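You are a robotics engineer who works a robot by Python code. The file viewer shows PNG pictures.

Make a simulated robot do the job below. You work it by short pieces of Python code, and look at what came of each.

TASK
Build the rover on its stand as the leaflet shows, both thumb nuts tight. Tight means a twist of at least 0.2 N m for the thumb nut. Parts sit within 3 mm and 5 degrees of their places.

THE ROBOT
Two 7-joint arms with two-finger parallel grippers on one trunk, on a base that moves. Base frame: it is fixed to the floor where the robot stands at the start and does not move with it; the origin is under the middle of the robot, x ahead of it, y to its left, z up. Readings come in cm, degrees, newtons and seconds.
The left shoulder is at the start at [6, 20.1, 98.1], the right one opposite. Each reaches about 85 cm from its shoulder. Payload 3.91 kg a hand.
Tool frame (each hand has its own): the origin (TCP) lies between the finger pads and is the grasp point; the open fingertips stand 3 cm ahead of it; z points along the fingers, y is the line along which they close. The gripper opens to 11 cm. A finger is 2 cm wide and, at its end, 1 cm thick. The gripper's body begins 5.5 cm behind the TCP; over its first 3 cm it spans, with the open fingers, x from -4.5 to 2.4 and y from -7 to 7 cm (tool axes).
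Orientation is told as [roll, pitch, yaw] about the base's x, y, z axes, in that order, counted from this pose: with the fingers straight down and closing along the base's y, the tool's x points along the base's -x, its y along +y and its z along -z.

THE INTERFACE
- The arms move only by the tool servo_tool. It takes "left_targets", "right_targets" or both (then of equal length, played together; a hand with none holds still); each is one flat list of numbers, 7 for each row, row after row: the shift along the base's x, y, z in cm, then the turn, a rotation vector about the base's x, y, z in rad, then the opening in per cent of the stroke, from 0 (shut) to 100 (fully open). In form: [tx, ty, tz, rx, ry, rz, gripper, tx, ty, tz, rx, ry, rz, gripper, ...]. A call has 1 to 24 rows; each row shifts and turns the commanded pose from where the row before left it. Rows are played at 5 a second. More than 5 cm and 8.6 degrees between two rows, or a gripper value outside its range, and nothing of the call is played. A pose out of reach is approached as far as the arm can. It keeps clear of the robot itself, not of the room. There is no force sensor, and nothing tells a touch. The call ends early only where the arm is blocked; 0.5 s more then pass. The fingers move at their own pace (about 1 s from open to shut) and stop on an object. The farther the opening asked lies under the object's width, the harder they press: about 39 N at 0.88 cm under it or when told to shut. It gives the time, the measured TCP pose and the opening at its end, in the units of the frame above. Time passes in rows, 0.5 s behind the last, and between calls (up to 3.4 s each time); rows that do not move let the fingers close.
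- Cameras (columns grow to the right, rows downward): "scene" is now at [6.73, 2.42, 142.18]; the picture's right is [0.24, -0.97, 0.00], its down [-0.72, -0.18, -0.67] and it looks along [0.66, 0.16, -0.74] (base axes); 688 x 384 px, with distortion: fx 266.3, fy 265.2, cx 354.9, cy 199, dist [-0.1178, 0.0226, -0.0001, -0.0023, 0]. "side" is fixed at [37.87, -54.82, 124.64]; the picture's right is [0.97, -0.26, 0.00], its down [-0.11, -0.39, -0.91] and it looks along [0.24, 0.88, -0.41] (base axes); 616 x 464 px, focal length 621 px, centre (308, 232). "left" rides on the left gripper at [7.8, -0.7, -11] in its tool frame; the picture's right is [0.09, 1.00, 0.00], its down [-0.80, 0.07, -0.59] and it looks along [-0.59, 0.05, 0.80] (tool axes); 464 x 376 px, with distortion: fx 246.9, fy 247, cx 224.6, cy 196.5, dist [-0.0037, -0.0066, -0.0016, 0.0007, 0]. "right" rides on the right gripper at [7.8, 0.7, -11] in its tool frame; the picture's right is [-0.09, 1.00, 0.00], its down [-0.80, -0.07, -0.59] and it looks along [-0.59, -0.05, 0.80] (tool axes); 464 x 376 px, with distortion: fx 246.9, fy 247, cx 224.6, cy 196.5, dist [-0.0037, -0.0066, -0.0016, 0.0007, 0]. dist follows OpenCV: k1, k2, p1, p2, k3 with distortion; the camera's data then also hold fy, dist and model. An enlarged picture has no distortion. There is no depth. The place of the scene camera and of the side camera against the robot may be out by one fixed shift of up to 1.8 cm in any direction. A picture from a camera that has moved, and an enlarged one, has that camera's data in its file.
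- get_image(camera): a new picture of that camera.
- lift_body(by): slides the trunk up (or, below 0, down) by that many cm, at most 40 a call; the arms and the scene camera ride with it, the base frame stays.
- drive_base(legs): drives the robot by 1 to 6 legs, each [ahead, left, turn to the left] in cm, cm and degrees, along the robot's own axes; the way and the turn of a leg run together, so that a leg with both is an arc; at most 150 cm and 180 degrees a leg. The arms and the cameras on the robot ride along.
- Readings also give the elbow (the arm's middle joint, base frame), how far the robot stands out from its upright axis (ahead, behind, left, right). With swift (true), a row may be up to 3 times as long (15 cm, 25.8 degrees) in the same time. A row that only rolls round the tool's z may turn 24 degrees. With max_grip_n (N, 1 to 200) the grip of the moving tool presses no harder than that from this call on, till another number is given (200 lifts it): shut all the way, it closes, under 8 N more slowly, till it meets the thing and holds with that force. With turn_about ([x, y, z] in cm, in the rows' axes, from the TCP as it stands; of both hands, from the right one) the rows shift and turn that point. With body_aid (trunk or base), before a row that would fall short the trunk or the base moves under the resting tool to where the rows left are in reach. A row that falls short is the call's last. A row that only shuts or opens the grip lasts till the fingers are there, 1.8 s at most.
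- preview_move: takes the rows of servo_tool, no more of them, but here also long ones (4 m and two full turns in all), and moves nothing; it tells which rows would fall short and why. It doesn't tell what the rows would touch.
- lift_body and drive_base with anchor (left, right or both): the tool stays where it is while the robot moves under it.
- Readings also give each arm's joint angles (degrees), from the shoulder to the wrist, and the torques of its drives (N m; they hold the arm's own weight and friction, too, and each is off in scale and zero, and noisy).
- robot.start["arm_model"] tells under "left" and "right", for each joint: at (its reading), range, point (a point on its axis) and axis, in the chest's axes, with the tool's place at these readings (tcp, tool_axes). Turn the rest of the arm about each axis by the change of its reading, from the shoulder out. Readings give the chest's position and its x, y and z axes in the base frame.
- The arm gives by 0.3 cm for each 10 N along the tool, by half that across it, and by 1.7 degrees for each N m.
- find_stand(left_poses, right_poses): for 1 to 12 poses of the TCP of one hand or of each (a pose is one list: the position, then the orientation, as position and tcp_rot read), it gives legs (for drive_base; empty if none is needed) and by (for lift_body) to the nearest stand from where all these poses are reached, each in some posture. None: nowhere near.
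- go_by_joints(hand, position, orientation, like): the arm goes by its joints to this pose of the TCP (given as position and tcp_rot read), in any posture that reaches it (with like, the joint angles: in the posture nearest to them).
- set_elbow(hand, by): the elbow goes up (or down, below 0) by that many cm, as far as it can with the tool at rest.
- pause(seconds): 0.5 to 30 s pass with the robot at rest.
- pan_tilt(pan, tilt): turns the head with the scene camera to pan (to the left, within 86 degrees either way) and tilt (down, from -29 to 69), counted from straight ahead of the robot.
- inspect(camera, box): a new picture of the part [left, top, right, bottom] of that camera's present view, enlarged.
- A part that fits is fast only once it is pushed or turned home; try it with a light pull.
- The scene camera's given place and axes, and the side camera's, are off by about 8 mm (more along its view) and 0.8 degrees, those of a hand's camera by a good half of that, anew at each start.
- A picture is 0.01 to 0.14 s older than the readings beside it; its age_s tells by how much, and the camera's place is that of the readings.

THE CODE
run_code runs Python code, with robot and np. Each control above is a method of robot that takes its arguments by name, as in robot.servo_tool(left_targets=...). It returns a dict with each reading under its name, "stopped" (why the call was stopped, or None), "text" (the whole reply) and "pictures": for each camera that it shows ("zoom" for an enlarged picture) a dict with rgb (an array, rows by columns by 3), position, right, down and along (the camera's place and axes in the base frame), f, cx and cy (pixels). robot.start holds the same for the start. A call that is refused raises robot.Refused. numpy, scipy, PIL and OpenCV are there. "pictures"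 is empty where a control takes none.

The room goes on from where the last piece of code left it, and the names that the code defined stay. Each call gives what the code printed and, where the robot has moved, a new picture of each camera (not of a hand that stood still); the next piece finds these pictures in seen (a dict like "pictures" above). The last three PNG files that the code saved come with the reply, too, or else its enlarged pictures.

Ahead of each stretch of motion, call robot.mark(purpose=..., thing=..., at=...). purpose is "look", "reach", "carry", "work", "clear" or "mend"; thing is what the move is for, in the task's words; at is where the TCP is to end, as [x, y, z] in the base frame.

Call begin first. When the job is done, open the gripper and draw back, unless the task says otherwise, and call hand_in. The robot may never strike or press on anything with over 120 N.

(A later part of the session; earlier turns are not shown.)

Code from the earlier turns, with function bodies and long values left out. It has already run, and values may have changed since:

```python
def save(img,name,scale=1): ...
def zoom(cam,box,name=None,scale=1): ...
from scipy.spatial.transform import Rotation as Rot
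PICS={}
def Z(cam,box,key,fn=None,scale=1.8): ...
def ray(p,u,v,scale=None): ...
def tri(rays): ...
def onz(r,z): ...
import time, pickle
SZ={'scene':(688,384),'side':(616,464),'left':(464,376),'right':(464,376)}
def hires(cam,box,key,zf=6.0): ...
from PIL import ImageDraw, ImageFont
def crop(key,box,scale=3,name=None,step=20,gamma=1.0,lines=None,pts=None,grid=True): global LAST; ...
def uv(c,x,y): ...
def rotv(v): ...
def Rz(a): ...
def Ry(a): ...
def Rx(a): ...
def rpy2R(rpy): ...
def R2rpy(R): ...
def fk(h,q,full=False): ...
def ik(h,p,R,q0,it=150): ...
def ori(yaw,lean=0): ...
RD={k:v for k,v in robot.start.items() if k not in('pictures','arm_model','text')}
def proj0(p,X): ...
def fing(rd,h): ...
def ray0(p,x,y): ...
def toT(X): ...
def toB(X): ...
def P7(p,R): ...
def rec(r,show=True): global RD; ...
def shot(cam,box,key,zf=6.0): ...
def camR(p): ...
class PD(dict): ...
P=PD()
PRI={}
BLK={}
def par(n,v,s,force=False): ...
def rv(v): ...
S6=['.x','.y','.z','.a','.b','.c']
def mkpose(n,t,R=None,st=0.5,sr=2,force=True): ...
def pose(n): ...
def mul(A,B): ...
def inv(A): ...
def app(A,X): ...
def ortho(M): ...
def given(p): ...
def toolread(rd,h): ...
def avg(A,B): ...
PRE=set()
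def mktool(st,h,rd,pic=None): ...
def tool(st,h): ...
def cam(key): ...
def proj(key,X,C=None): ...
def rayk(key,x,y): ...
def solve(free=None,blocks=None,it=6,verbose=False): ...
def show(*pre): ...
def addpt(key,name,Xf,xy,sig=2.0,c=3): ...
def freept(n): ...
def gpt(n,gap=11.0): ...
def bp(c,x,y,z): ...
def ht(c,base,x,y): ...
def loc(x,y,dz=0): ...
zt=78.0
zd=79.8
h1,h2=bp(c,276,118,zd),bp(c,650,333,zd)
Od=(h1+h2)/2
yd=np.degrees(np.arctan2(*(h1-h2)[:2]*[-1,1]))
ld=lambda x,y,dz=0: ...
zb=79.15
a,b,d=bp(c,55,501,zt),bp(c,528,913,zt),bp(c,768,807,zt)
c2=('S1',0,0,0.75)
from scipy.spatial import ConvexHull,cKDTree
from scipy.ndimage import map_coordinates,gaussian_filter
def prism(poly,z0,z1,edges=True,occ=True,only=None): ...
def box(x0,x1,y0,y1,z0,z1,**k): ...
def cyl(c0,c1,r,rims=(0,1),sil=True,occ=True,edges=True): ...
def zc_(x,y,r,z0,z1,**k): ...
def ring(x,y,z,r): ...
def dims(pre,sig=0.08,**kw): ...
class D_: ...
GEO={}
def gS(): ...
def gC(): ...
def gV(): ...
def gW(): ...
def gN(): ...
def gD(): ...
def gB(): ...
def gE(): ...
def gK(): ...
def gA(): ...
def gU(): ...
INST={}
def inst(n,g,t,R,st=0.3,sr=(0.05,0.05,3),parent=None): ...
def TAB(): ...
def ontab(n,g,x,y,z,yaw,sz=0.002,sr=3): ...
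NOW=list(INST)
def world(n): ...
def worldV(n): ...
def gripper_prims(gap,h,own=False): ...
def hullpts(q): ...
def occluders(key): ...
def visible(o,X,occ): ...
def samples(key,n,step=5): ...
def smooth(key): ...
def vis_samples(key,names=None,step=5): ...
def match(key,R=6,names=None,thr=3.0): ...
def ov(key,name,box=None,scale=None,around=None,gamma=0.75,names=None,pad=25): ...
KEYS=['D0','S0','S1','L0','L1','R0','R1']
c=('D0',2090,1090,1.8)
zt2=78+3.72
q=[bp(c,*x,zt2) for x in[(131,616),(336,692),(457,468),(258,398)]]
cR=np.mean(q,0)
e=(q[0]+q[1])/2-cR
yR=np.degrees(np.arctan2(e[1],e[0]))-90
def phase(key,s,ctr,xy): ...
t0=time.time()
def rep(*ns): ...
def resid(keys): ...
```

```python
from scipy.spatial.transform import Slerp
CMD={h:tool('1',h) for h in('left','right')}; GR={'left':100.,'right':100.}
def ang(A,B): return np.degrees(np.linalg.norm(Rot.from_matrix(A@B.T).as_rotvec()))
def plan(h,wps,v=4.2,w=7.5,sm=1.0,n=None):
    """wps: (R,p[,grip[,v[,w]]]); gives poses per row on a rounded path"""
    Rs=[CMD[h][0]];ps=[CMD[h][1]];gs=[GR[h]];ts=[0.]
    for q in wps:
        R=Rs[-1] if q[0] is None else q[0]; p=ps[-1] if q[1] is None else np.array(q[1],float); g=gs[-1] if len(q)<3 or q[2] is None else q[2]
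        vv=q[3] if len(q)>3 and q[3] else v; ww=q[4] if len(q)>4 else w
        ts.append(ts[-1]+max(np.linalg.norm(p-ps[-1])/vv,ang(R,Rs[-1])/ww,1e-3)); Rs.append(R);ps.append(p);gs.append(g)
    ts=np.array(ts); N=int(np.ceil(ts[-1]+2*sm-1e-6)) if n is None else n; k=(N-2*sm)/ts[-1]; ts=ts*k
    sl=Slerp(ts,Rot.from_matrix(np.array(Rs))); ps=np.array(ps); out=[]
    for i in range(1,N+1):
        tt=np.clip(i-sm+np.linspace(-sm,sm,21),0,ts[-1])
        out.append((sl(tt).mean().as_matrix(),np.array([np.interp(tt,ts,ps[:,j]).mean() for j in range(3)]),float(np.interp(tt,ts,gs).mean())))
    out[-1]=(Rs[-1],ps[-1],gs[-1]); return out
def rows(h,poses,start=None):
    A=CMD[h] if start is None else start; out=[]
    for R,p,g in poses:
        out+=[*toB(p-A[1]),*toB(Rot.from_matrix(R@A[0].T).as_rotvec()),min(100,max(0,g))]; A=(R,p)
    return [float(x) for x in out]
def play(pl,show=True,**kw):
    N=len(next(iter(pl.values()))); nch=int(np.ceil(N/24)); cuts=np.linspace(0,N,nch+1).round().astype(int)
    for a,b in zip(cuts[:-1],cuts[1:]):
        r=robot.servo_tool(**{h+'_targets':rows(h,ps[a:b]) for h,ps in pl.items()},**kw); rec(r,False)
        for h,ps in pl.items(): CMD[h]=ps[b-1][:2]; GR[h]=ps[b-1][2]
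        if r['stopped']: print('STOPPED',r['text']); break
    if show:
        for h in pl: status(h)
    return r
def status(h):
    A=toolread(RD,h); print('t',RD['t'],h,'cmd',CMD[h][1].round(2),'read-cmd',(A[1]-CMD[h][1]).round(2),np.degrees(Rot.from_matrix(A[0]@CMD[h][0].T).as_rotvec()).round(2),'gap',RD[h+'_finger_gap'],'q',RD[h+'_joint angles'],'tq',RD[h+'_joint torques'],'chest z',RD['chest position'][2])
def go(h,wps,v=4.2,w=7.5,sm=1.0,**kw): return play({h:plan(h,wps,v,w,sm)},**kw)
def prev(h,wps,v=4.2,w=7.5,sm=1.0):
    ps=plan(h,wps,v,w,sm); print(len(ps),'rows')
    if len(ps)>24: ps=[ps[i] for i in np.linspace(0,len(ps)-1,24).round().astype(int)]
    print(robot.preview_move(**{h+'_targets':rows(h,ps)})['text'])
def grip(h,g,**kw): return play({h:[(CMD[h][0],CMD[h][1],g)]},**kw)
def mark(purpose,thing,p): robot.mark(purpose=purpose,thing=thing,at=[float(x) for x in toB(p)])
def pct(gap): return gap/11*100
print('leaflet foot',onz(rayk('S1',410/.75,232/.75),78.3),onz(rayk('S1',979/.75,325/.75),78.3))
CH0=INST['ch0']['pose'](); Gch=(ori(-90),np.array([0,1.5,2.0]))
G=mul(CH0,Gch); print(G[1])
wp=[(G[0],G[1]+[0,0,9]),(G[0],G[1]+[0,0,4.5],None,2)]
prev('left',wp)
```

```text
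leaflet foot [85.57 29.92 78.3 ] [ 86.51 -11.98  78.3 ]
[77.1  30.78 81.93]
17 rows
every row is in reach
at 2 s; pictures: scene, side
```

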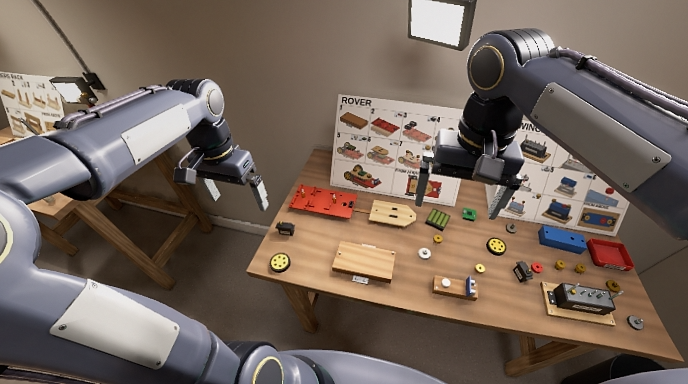

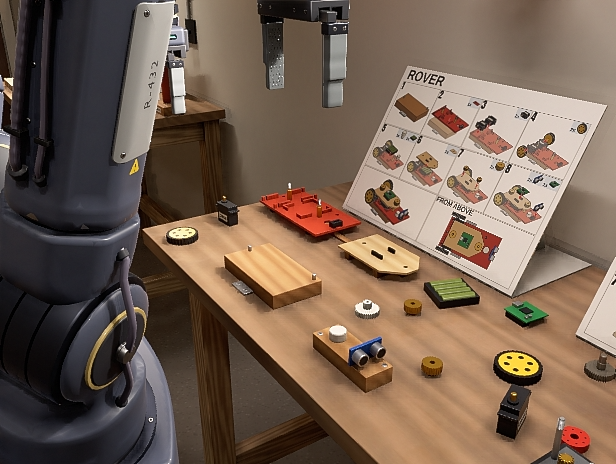

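```python
mark('reach','chassis plate',G[1])
go('left',wp)
NST=[1]
def rawbox(cam_,C,X,pad=6):
    p=robot.start['pictures'][cam_]; Y=(np.atleast_2d(X)-C[1])@C[0]; Y=Y[Y[:,2]>1]; xy=Y[:,:2]/Y[:,2:]
    if cam_=='scene': r2=(xy**2).sum(1)[:,None]; xy=xy*(1-0.1178*r2+0.0226*r2**2)
    x=xy*p['f']+[p['cx'],p['cy']]; W,H=SZ[cam_]
    if cam_ in('left','right'): H=262
    return [max(0,x[:,0].min()-pad),max(0,x[:,1].min()-pad),min(W,x[:,0].max()+pad),min(H,x[:,1].max()+pad)]
CUR={'left':'1','right':'1'}; HEAD=['1']
def TOOL(h): return tool(CUR[h],h)
def newstate(moved):
    NST[0]+=1; st=str(NST[0])
    for h in moved:
        pic=robot.get_image(camera=h)['pictures'][h]; mktool(st,h,RD,{k:np.array(pic[k]) for k in('position','right','down','along')}); CUR[h]=st
    for h in CUR: TST[(st,h)]=CUR[h]
    return st
TST={}
def tool(st,h):
    st=TST.get((st,h),st); A=pose('T%s_%s'%(h[0],st))
    return mul(pose('odo'),A) if st in PRE else A
HELD={}
def snap(moved,views,zf=None):
    """views: camera -> list of instances (or a raw box) to cover"""
    st=newstate(moved); keys=[]
    for h,(n,g) in HELD.items():
        nn='%s@%s'%(n,st); INST[nn]=dict(g=g,pose=(lambda st=st,h=h,n=n:mul(tool(st,h),pose('o_'+n))))
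    ins=list(NOW)+['%s@%s'%(n,st) for n,g in HELD.values()]
    for c,what in views.items():
        key={'left':'L','right':'R','scene':'S','side':'D'}[c]+st
        if c=='scene':
            pic=robot.get_image(camera='scene')['pictures']['scene']; A=given({k:np.array(pic[k]) for k in('position','right','down','along')}); mkpose('H_'+st,A[1],A[0],0.1,0.1)
        PICS[key]=dict(cam=c,st=st); C=cam(key)
        if isinstance(what[0],str):
            X=np.vstack([hullpts(q) for n in what for q in world(n if n in NOW else '%s@%s'%(n,st))]); bx=rawbox(c,C,X)
        else: bx=what
        p=shot(c,bx,key,(zf or {}).get(c,6.0)); p['st']=st; p['inst']=list(ins); keys.append(key)
    return st,keys
def fit(keys,free,Rs=(12,6,3),names=None):
    for R in Rs:
        for k in keys: match(k,R,names=[n for n in PICS[k]['inst'] if names is None or n.split('@')[0] in names])
        solve(free=free,blocks=[b for b in BLK if b[0] in keys],it=4)
    resid(keys)
def dpose(A,B): return (A[1]-B[1]).round(3).tolist(),np.degrees(Rot.from_matrix(A[0]@B[0].T).as_rotvec()).round(2).tolist()
st,keys=snap(['left'],{'left':[40,0,430,262],'side':[250,130,380,245]})
fit(keys,['Tl_'+st],Rs=(20,10,5,3))
print('true-cmd',dpose(TOOL('left'),CMD['left'])); show('Tl_'+st); print([PRI['Tl_'+st+s][0] for s in S6])
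ov(keys[0],'a.png');ov(keys[1],'b.png')
```

```text
t 6.4 left cmd [77.1  30.78 86.43] read-cmd [-0.11 -0.01  0.13] [0.06 0.31 0.28] gap 11.01 q [10.0, 45.7, 11.1, 68.9, -30.4, 68.3, -79.3] tq [-4.38, -13.6, 3.08, -4.95, 0.03, -0.03, 0.17] chest z 98.04
L2 {'ch0': (2076, 0.74), 'svL0': (78, 0.23)}
D2 {'stand': (4, 0.05), 'ch0': (840, 0.33), 'deck0': (45, 0.21)}
true-cmd ([-0.048, 0.016, 0.128], [-0.05, 0.35, 0.24])
Tl_2 .x=77.052(0.003) .a=-0.152(0.026) .y=30.795(0.003) .b=0.042(0.021) .z=86.560(0.003) .c=-0.043(0.007)
[77.03505706193252, 30.753378406167162, 86.6303284524614, 0.0, 0.0, 0.0]
a.png = ('L2', 0, 0, 0.59)
b.png = ('D2', 0, 0, 1.45)
at 6 s; pictures: scene, left, side, a.png, b.png
```

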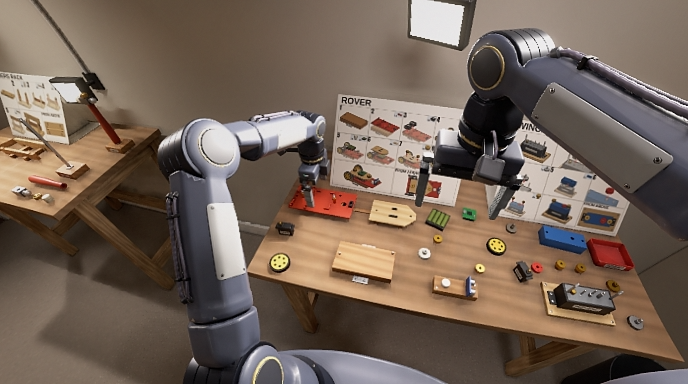

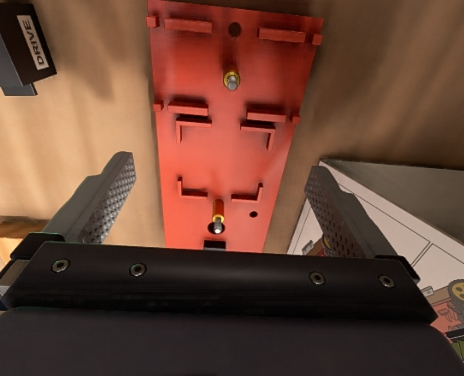

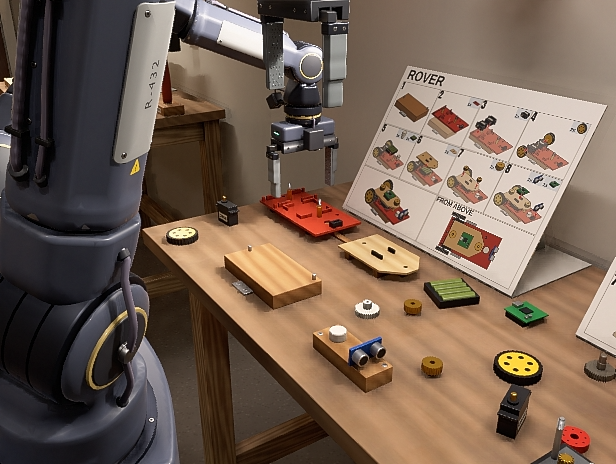

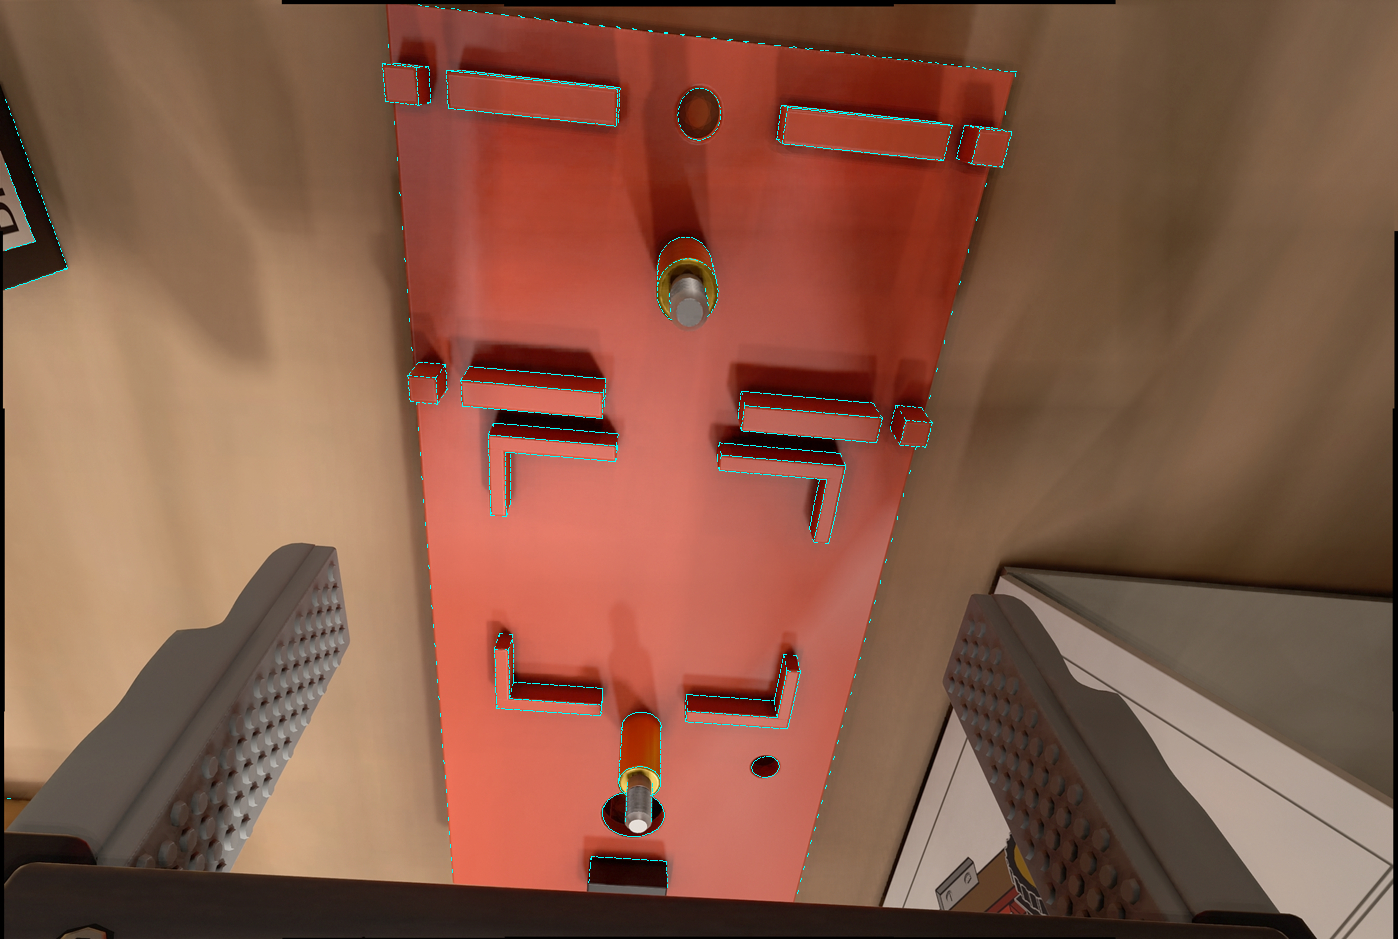

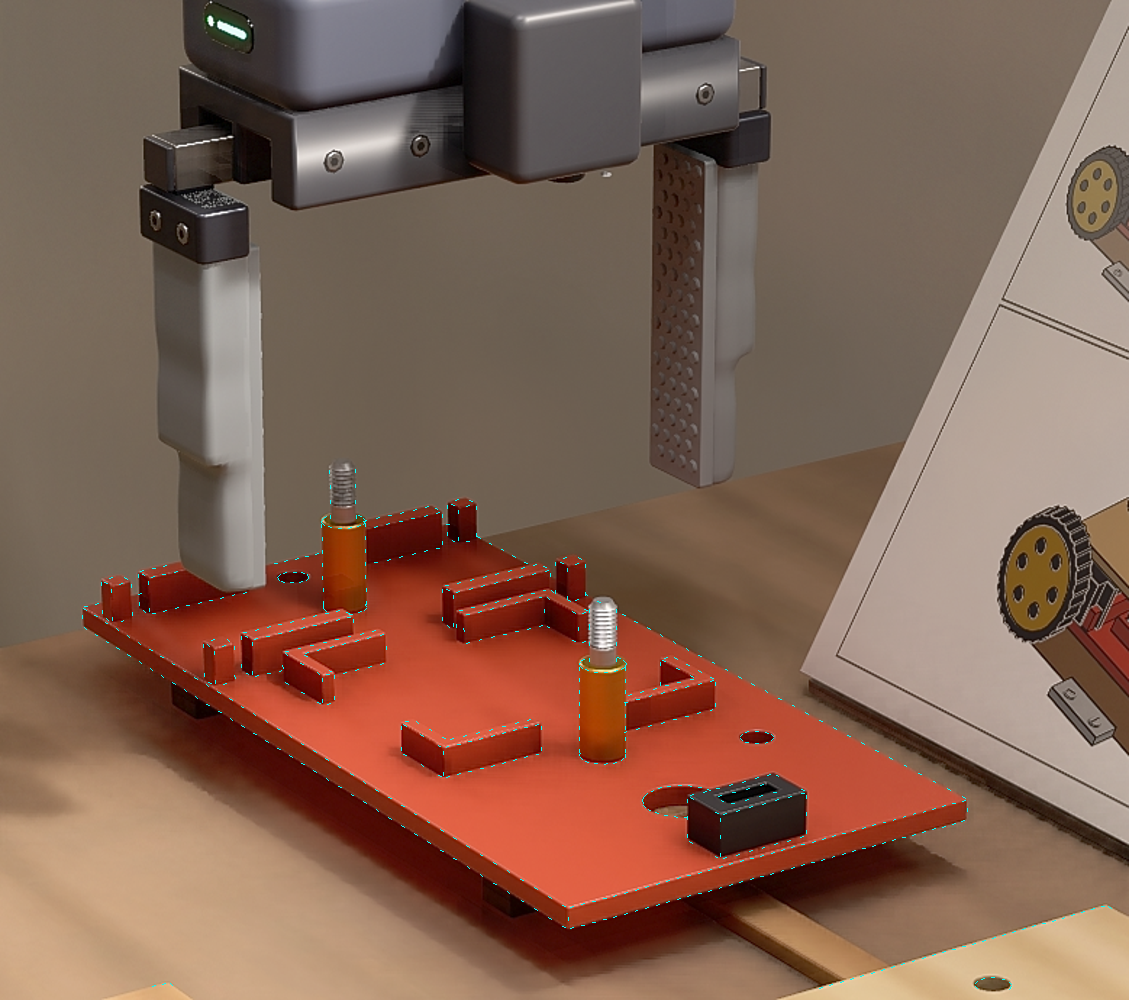

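```python
def gpt(n,gap=11.0):
    s=1 if n[-1]=='+' else -1
    if n[0] in 'bc': return np.array([P['g.bx']*(1 if n[0]=='b' else -1),s*P['g.by'+n[1]],P['g.bz']])
    return np.array([(1 if n[1]=='p' else -1)*P['g.w'],s*(gap/2+P['g.b']),P['g.zt']])
def gclick(c,h,d):
    k=c[0]; gap=PICS[k]['rd'][h+'_finger_gap']
    for n,xy in d.items():
        addpt(k,h+n,(lambda k=k,h=h,n=n,gap=gap:app(tool(PICS[k]['st'],h),gpt(n,gap))),uv(c,*xy),1.0 if n[0] in 'bc' else 2.0)
        print(n,(BLK[(k,'pt',h+n)]['f']()).round(1),end='; ')
    print()
gclick(('D2',0,0,1.45),'left',{'c2-':(334,160),'c1-':(421,145),'c2+':(705,93),'fm-':(265,584),'fm+':(700,487),'fp+':(651,465)})
solve(it=3); match('L2',3); solve(it=3)
show('g.','mnt_left','mnt_right','cam_side','tab','dC','dS'); resid(['L2','D2']); rep('stand','ch0')
print('true-cmd',dpose(TOOL('left'),CMD['left']))
def corr(h,A):
    """command that brings the true tool pose to A, given the present offset"""
    T=TOOL(h); C=CMD[h]; return (A[0]@T[0].T@C[0],C[1]+A[1]-T[1])
CH0=INST['ch0']['pose'](); G=mul(CH0,Gch)
mark('reach','chassis plate',G[1])
go('left',[corr('left',G)],v=2.0)
grip('left',pct(9.0))
st,keys=snap(['left'],{'left':[70,0,400,250],'side':[250,150,380,245]})
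mkpose('o_chH',*mul(inv(TOOL('left')),CH0)[::-1],0.3,1.5)
fit(keys,['Tl_'+st],Rs=(12,6,3))
print('true-cmd',dpose(TOOL('left'),CMD['left']))
ov(keys[0],'a.png');ov(keys[1],'b.png')
```

```text
c2- [-0.4  0.8]; c1- [-0.8  0.4]; c2+ [-0.3  1. ]; fm- [-0.2 -0. ]; fm+ [-0.3 -0.1]; fp+ [-0.1 -0.7]; 
g. bx=2.335(0.020) bz=-6.335(0.057) by1=2.502(0.009) by2=4.558(0.014) w=0.942(0.015) zt=2.998(0.048) b=0.058(0.016)
mnt_left .x=8.096(0.018) .a=-0.347(0.047) .y=-0.644(0.011) .b=0.132(0.064) .z=-10.562(0.058) .c=0.235(0.064)
mnt_right .x=7.637(0.021) .a=0.191(0.055) .y=1.009(0.013) .b=-0.036(0.077) .z=-11.078(0.059) .c=-0.330(0.067)
cam_side .x=19.696(0.102) .a=0.120(0.045) .y=-62.986(0.107) .b=0.220(0.055) .z=123.725(0.092) .c=0.318(0.059)
tab .z=78.103(0.067) .a=0.057(0.045) .b=-0.060(0.056)
dC .w=4.962(0.006) .l=9.953(0.011) .t=0.461(0.007) .ay=8.953(0.011) .bx=3.283(0.011) .by=-4.778(0.012) .hr=0.353(0.003) .s1=6.672(0.009) .s2=-3.778(0.007) .sr=0.490(0.002) .sh=2.066(0.007) .st=3.500(0.080) .tr=0.292(0.002) .cy=-6.770(0.013) .cr=0.835(0.007) .ky=-9.051(0.012) .kx=1.078(0.004) .kw=0.581(0.005) .kh=0.973(0.005) .qx=0.619(0.022) .qw=0.225(0.009) .r0=8.718(0.010) .r1=4.617(0.006) .rw=0.482(0.002) .rx0=1.312(0.002) .rx1=3.907(0.005) .rh=0.875(0.004) .px0=4.355(0.005) .px1=4.858(0.006) .ph=0.883(0.005) .bX=3.158(0.004) .b0=3.254(0.006) .b1=-2.668(0.006) .bw=0.312(0.002) .bh=0.682(0.003) .bi=1.001(0.002) .bl=1.347(0.004)
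dS .w=4.141(0.005) .l=7.723(0.009) .h=2.330(0.008) .pr=0.288(0.003) .ph=0.900(0.080) .ax=0.011(0.006) .ay=6.780(0.009) .bx=3.289(0.009) .by=-6.961(0.010) .mw=1.601(0.005) .ml=1.971(0.004) .mh=0.346(0.008)
L2 {'ch0': (2093, 0.52), 'svL0': (78, 0.09)}
D2 {'stand': (4, 0.05), 'ch0': (840, 0.32), 'deck0': (45, 0.15)}
stand [59.48, 11.754, 80.427] [0.06, -0.06, 0.98]
ch0 [77.123, 29.27, 79.985] [0.06, -0.06, 0.92]
true-cmd ([-0.056, 0.006, 0.175], [0.01, 0.31, 0.25])
t 7.9 left cmd [77.15 30.76 81.81] read-cmd [-0.2   0.09 -0.01] [0.15 0.27 0.04] gap 11.01 q [11.3, 49.3, 10.0, 71.2, -31.9, 61.9, -78.8] tq [-4.12, -14.03, 2.89, -4.75, -0.04, -0.1, 0.07] chest z 98.04
t 8.6 left cmd [77.15 30.76 81.81] read-cmd [-0.21  0.12 -0.  ] [0.15 0.37 0.04] gap 9.92 q [11.3, 49.2, 10.0, 71.2, -31.8, 61.9, -78.8] tq [-4.35, -13.89, 2.87, -4.49, 0.02, -0.07, 0.16] chest z 98.04
L3 {'ch0': (1371, 0.71)}
D3 {'stand': (4, 0.1), 'ch0': (660, 0.77), 'deck0': (45, 0.13)}
true-cmd ([-0.144, 0.083, 0.183], [-0.05, 0.0, 0.12])
a.png = ('L3', 0, 0, 0.66)
b.png = ('D3', 0, 0, 1.75)
at 9 s; pictures: scene, left, side, a.png, b.png
```

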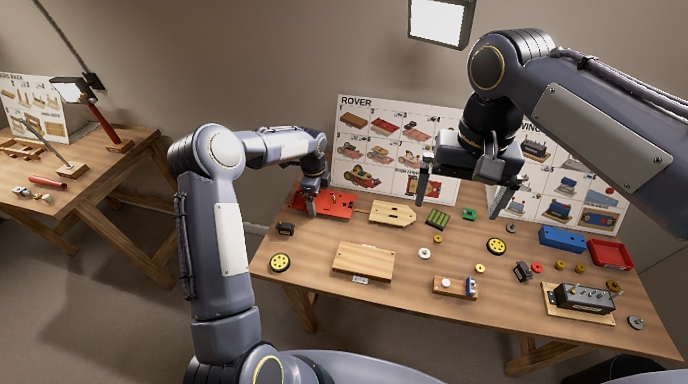

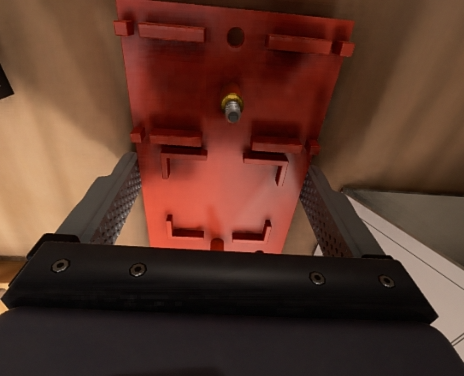

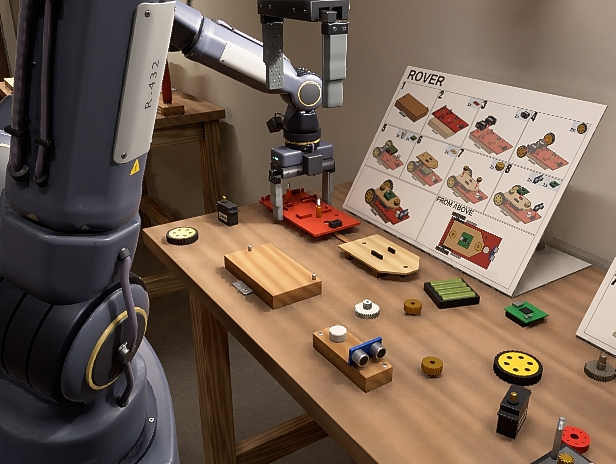

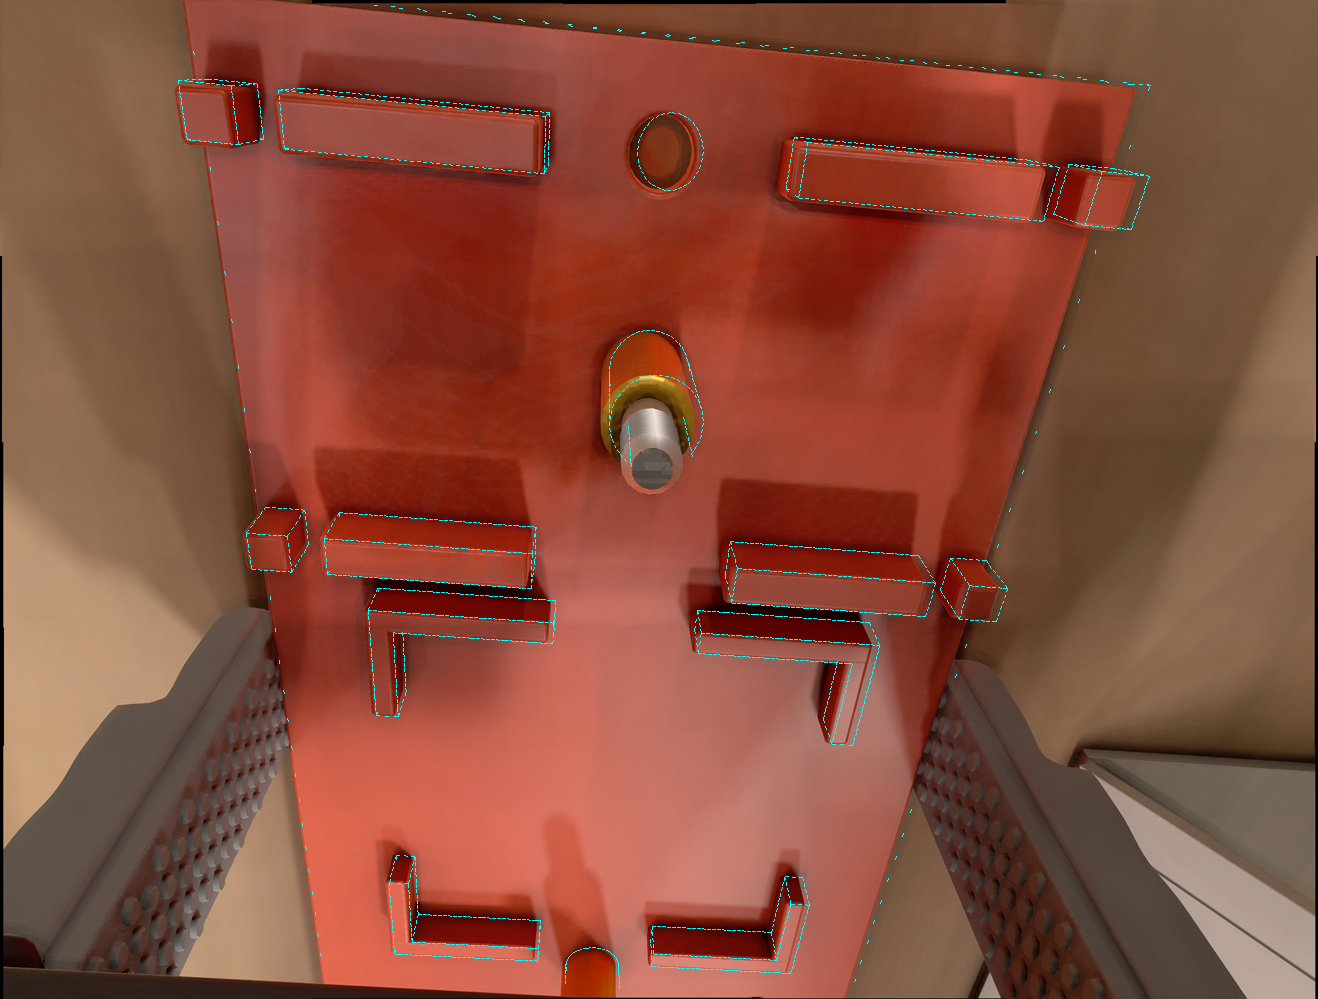

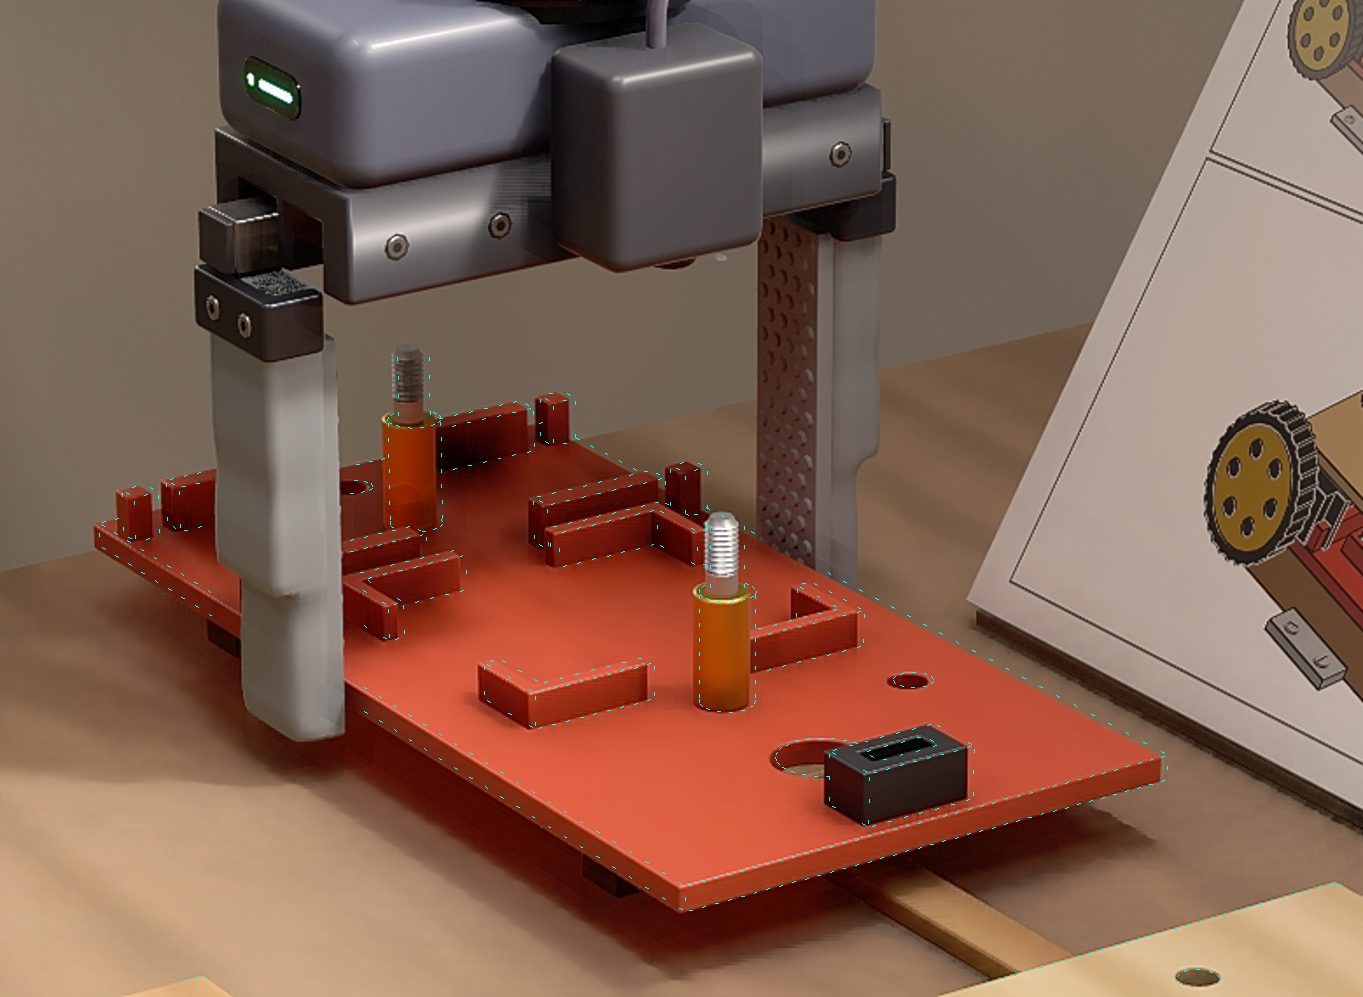

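```python
def dropblk(keys):
    for b in list(BLK):
        if b[0] in keys and b[1]=='e': del BLK[b]
def hold(h,n,src,ctr=(0,0,0),st_=0.15,sr=1.0,T=None,sq=None):
    A=mul(inv(TOOL(h) if T is None else T),INST[src]['pose']()); R,t=A
    if sq is not None:
        a=R@np.array(sq,float); a=a*np.sign(a[1]); R=rv(np.cross(a,[0,1,0]))@R
    c0=A[0]@np.array(ctr,float)+t; c0[1]=0; t=c0-R@np.array(ctr,float)
    mkpose('o_'+n,t,R,st_,sr); HELD[h]=(n,INST[src]['g'])
    if src in NOW: NOW.remove(src)
def heldinst(h,st):
    n,g=HELD[h]; nn='%s@%s'%(n,st); INST[nn]=dict(g=g,pose=(lambda:mul(tool(st,h),pose('o_'+n)))); return nn
dropblk(keys)
hold('left','chH','ch0',sq=(1,0,0)); nn=heldinst('left',st)
for k in keys: PICS[k]['inst']=NOW+[nn]
gclick(('D3',0,0,1.75),'left',{'c2-':(397,246),'c1-':(499,225),'c2+':(840,154)})
fit(['L3'],['o_chH'],Rs=(20,14,10,6,3)); fit(keys,['Tl_'+st,'o_chH'],Rs=(8,5,3))
print('true-cmd',dpose(TOOL('left'),CMD['left'])); show('o_chH'); rep(nn); print(R2rpy(pose('o_chH')[0]))
ov(keys[0],'a.png');ov(keys[1],'b.png')
```

```text
c2- [1.3 2.2]; c1- [1.8 1.7]; c2+ [0.7 0.9]; 
L3 {'chH@3': (2223, 0.58)}
L3 {'chH@3': (2221, 0.56)}
D3 {'stand': (4, 0.1), 'deck0': (45, 0.13), 'chH@3': (748, 0.33)}
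true-cmd ([-0.198, 0.117, 0.241], [0.17, 0.2, 0.05])
o_chH .x=-1.614(0.001) .a=0.120(0.024) .y=0.016(0.001) .b=-0.202(0.020) .z=2.065(0.002) .c=-0.252(0.006)
chH@3 [76.996, 29.273, 79.981] [0.07, -0.05, 0.96]
[  0.14   0.12 -90.25]
a.png = ('L3', 0, 0, 0.66)
b.png = ('D3', 0, 0, 1.75)
at 9 s; pictures: a.png, b.png
```

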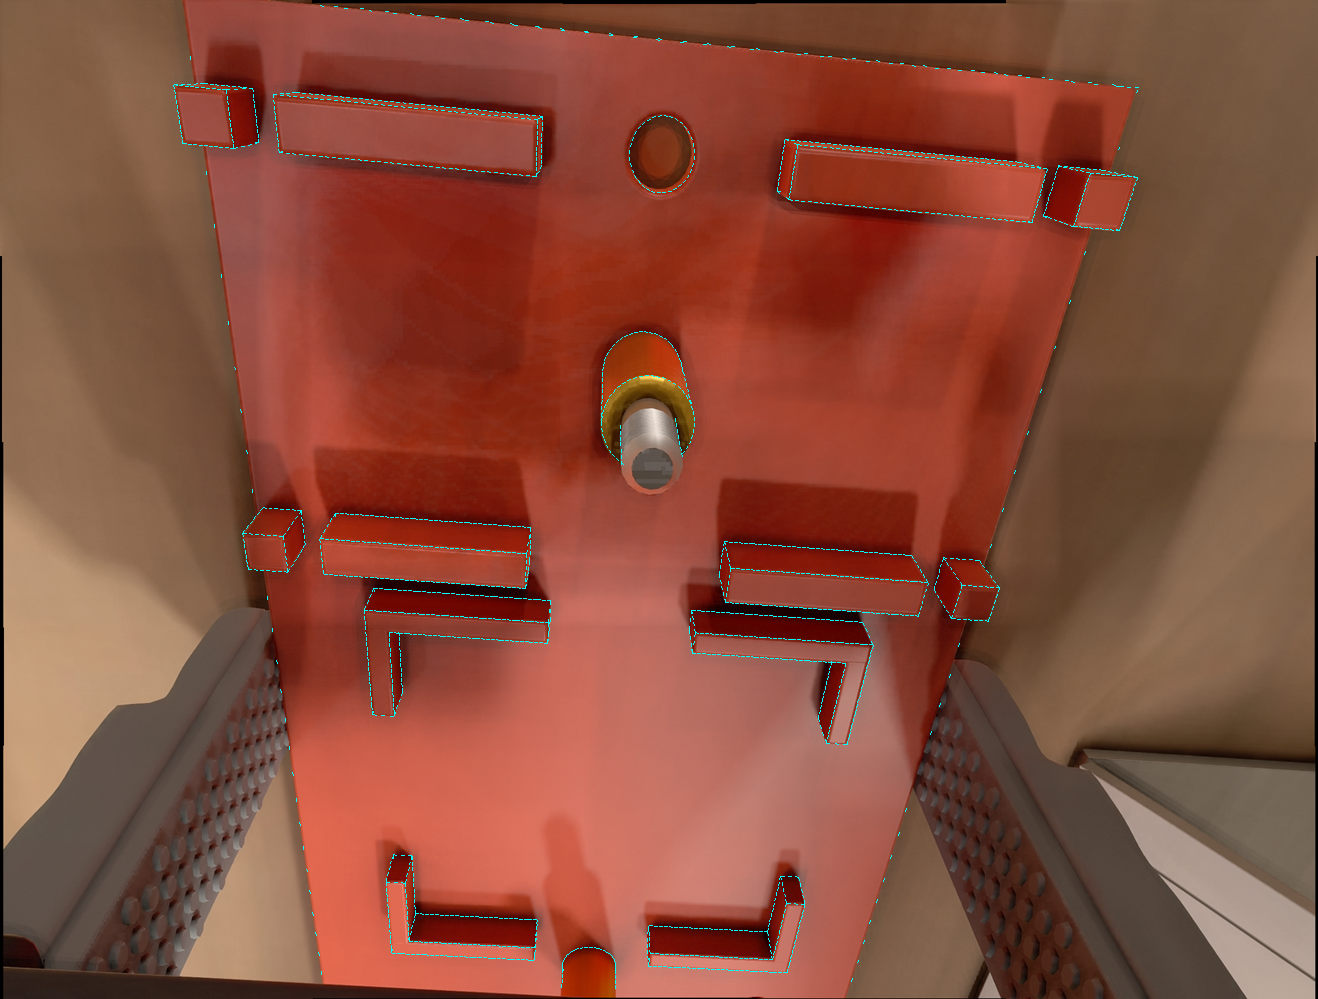

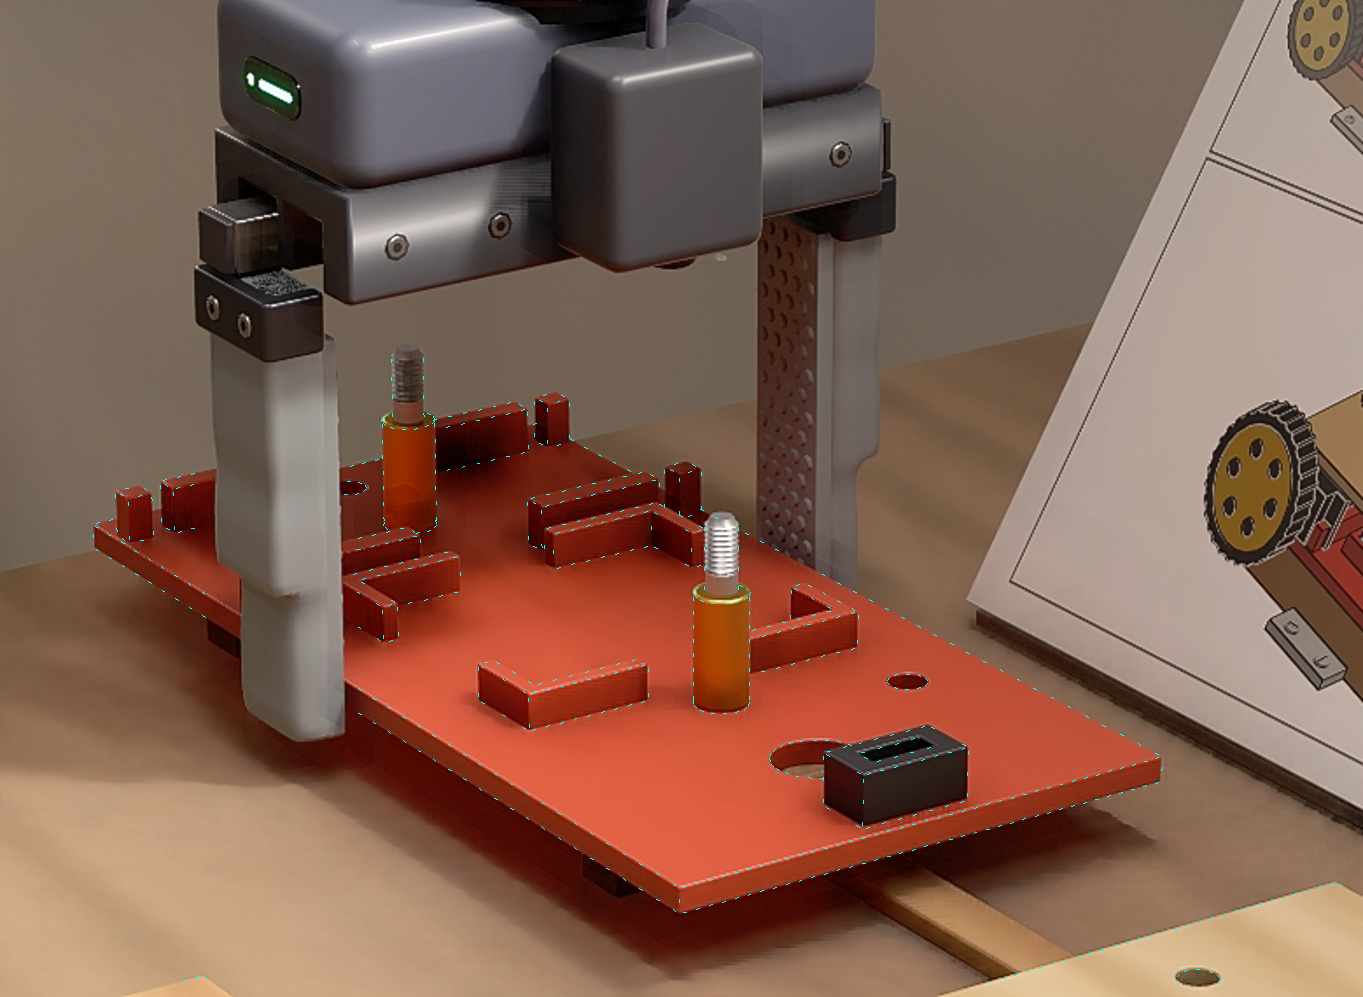

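```python
def chassis_goal():
    S=INST['stand']['pose'](); a=np.array([P['dS.ax'],P['dS.ay']]);b=np.array([P['dS.bx'],P['dS.by']]); c=np.array([0,P['dC.ay']]);d=np.array([P['dC.bx'],P['dC.by']])
    yw=np.degrees(np.arctan2(*(b-a)[::-1])-np.arctan2(*(d-c)[::-1])); R=Rz(yw); t=np.r_[(a+b)/2-R[:2,:2]@((c+d)/2),P['dC.t']]
    return mul(S,(R,t))
def up(A,dz): return (A[0],A[1]+[0,0,dz])
def toolfor(h,goal): return mul(goal,inv(pose('o_'+HELD[h][0])))
CG=chassis_goal(); G=toolfor('left',CG); print(CG[1],G[1])
C=CMD['left']; Gc=corr('left',G); Gc=(Gc[0],G[1]+[0.05,0,-0.15])
wp=[(C[0],C[1]+[0,0,5.5],None,2.5),(Gc[0],Gc[1]+[0,0,4.5]),(Gc[0],Gc[1]+[0,0,1.5],None,1.5)]
prev('left',wp)
```

```text
[59.52  9.58 80.89] [59.48 11.18 82.96]
13 rows
every row is in reach
at 9 s; pictures: scene, side
```

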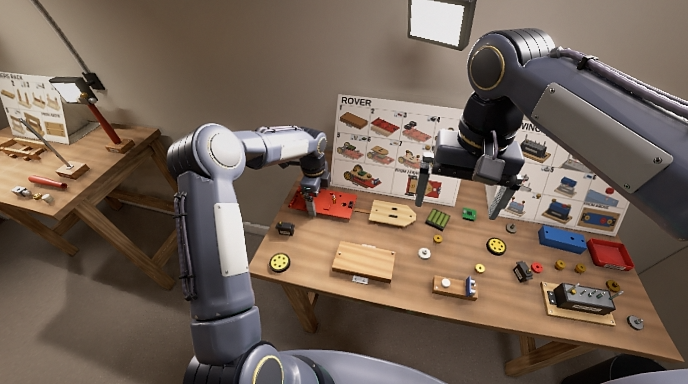

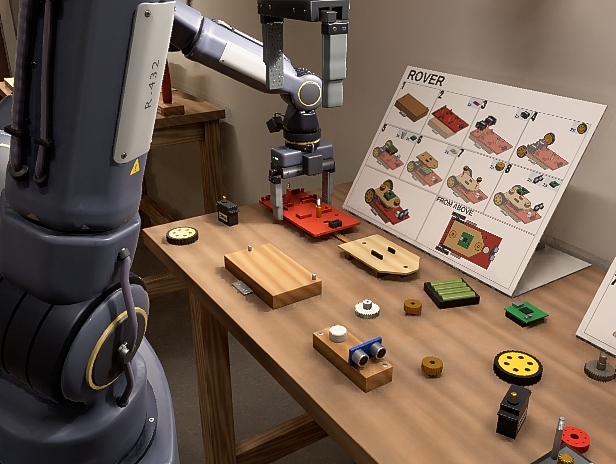

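```python
mark('carry','chassis plate',G[1])
go('left',wp,v=3.6)
st,keys=snap(['left'],{'left':[70,0,400,250],'side':['chH','stand'],'right':['chH','stand'],'scene':['chH','stand']})
def refit(st,keys,h,Rs=(16,10,6,3),extra=[]):
    n=HELD[h][0]; key={'left':'L','right':'R'}[h]+st; old=pose('o_'+n)
    fit(keys,['T%s_%s'%(h[0],st),'H_'+st]+extra,Rs=Rs)
    print('true-cmd',dpose(TOOL(h),CMD[h]))
refit(st,keys,'left')
print('part-goal',dpose(INST['chH@'+st]['pose'](),CG))
ov(keys[0],'a.png',scale=.45);ov(keys[1],'b.png');ov(keys[2],'c.png')
```

```text
t 11.9 left cmd [59.53 11.18 84.31] read-cmd [-0.32  0.04 -0.08] [-0.13 -0.02 -0.05] gap 9.92 q [-12.9, 35.2, 11.4, 110.7, -34.7, 48.1, -40.5] tq [-3.28, -9.37, 2.73, -4.71, -0.07, 0.0, 0.2] chest z 98.08
L4 {'deck0': (30, 0.36), 'chH@4': (2265, 0.59)}
D4 {'stand': (176, 0.71), 'svL0': (3, 0.06), 'deck0': (31, 0.17), 'chH@4': (966, 0.43)}
R4 {'stand': (37, 1.55), 'chH@4': (511, 0.54)}
S4 {'stand': (83, 0.57), 'chH@4': (484, 0.32)}
true-cmd ([-0.223, 0.211, 0.091], [-0.14, -0.01, 0.11])
part-goal ([-0.164, 0.199, 1.45], [-0.31, -0.21, 0.06])
a.png = ('L4', 0, 0, 0.45)
b.png = ('D4', 0, 0, 1.7)
c.png = ('R4', 0, 0, 1.56)
at 12 s; pictures: scene, left, side, a.png, b.png, c.png
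```

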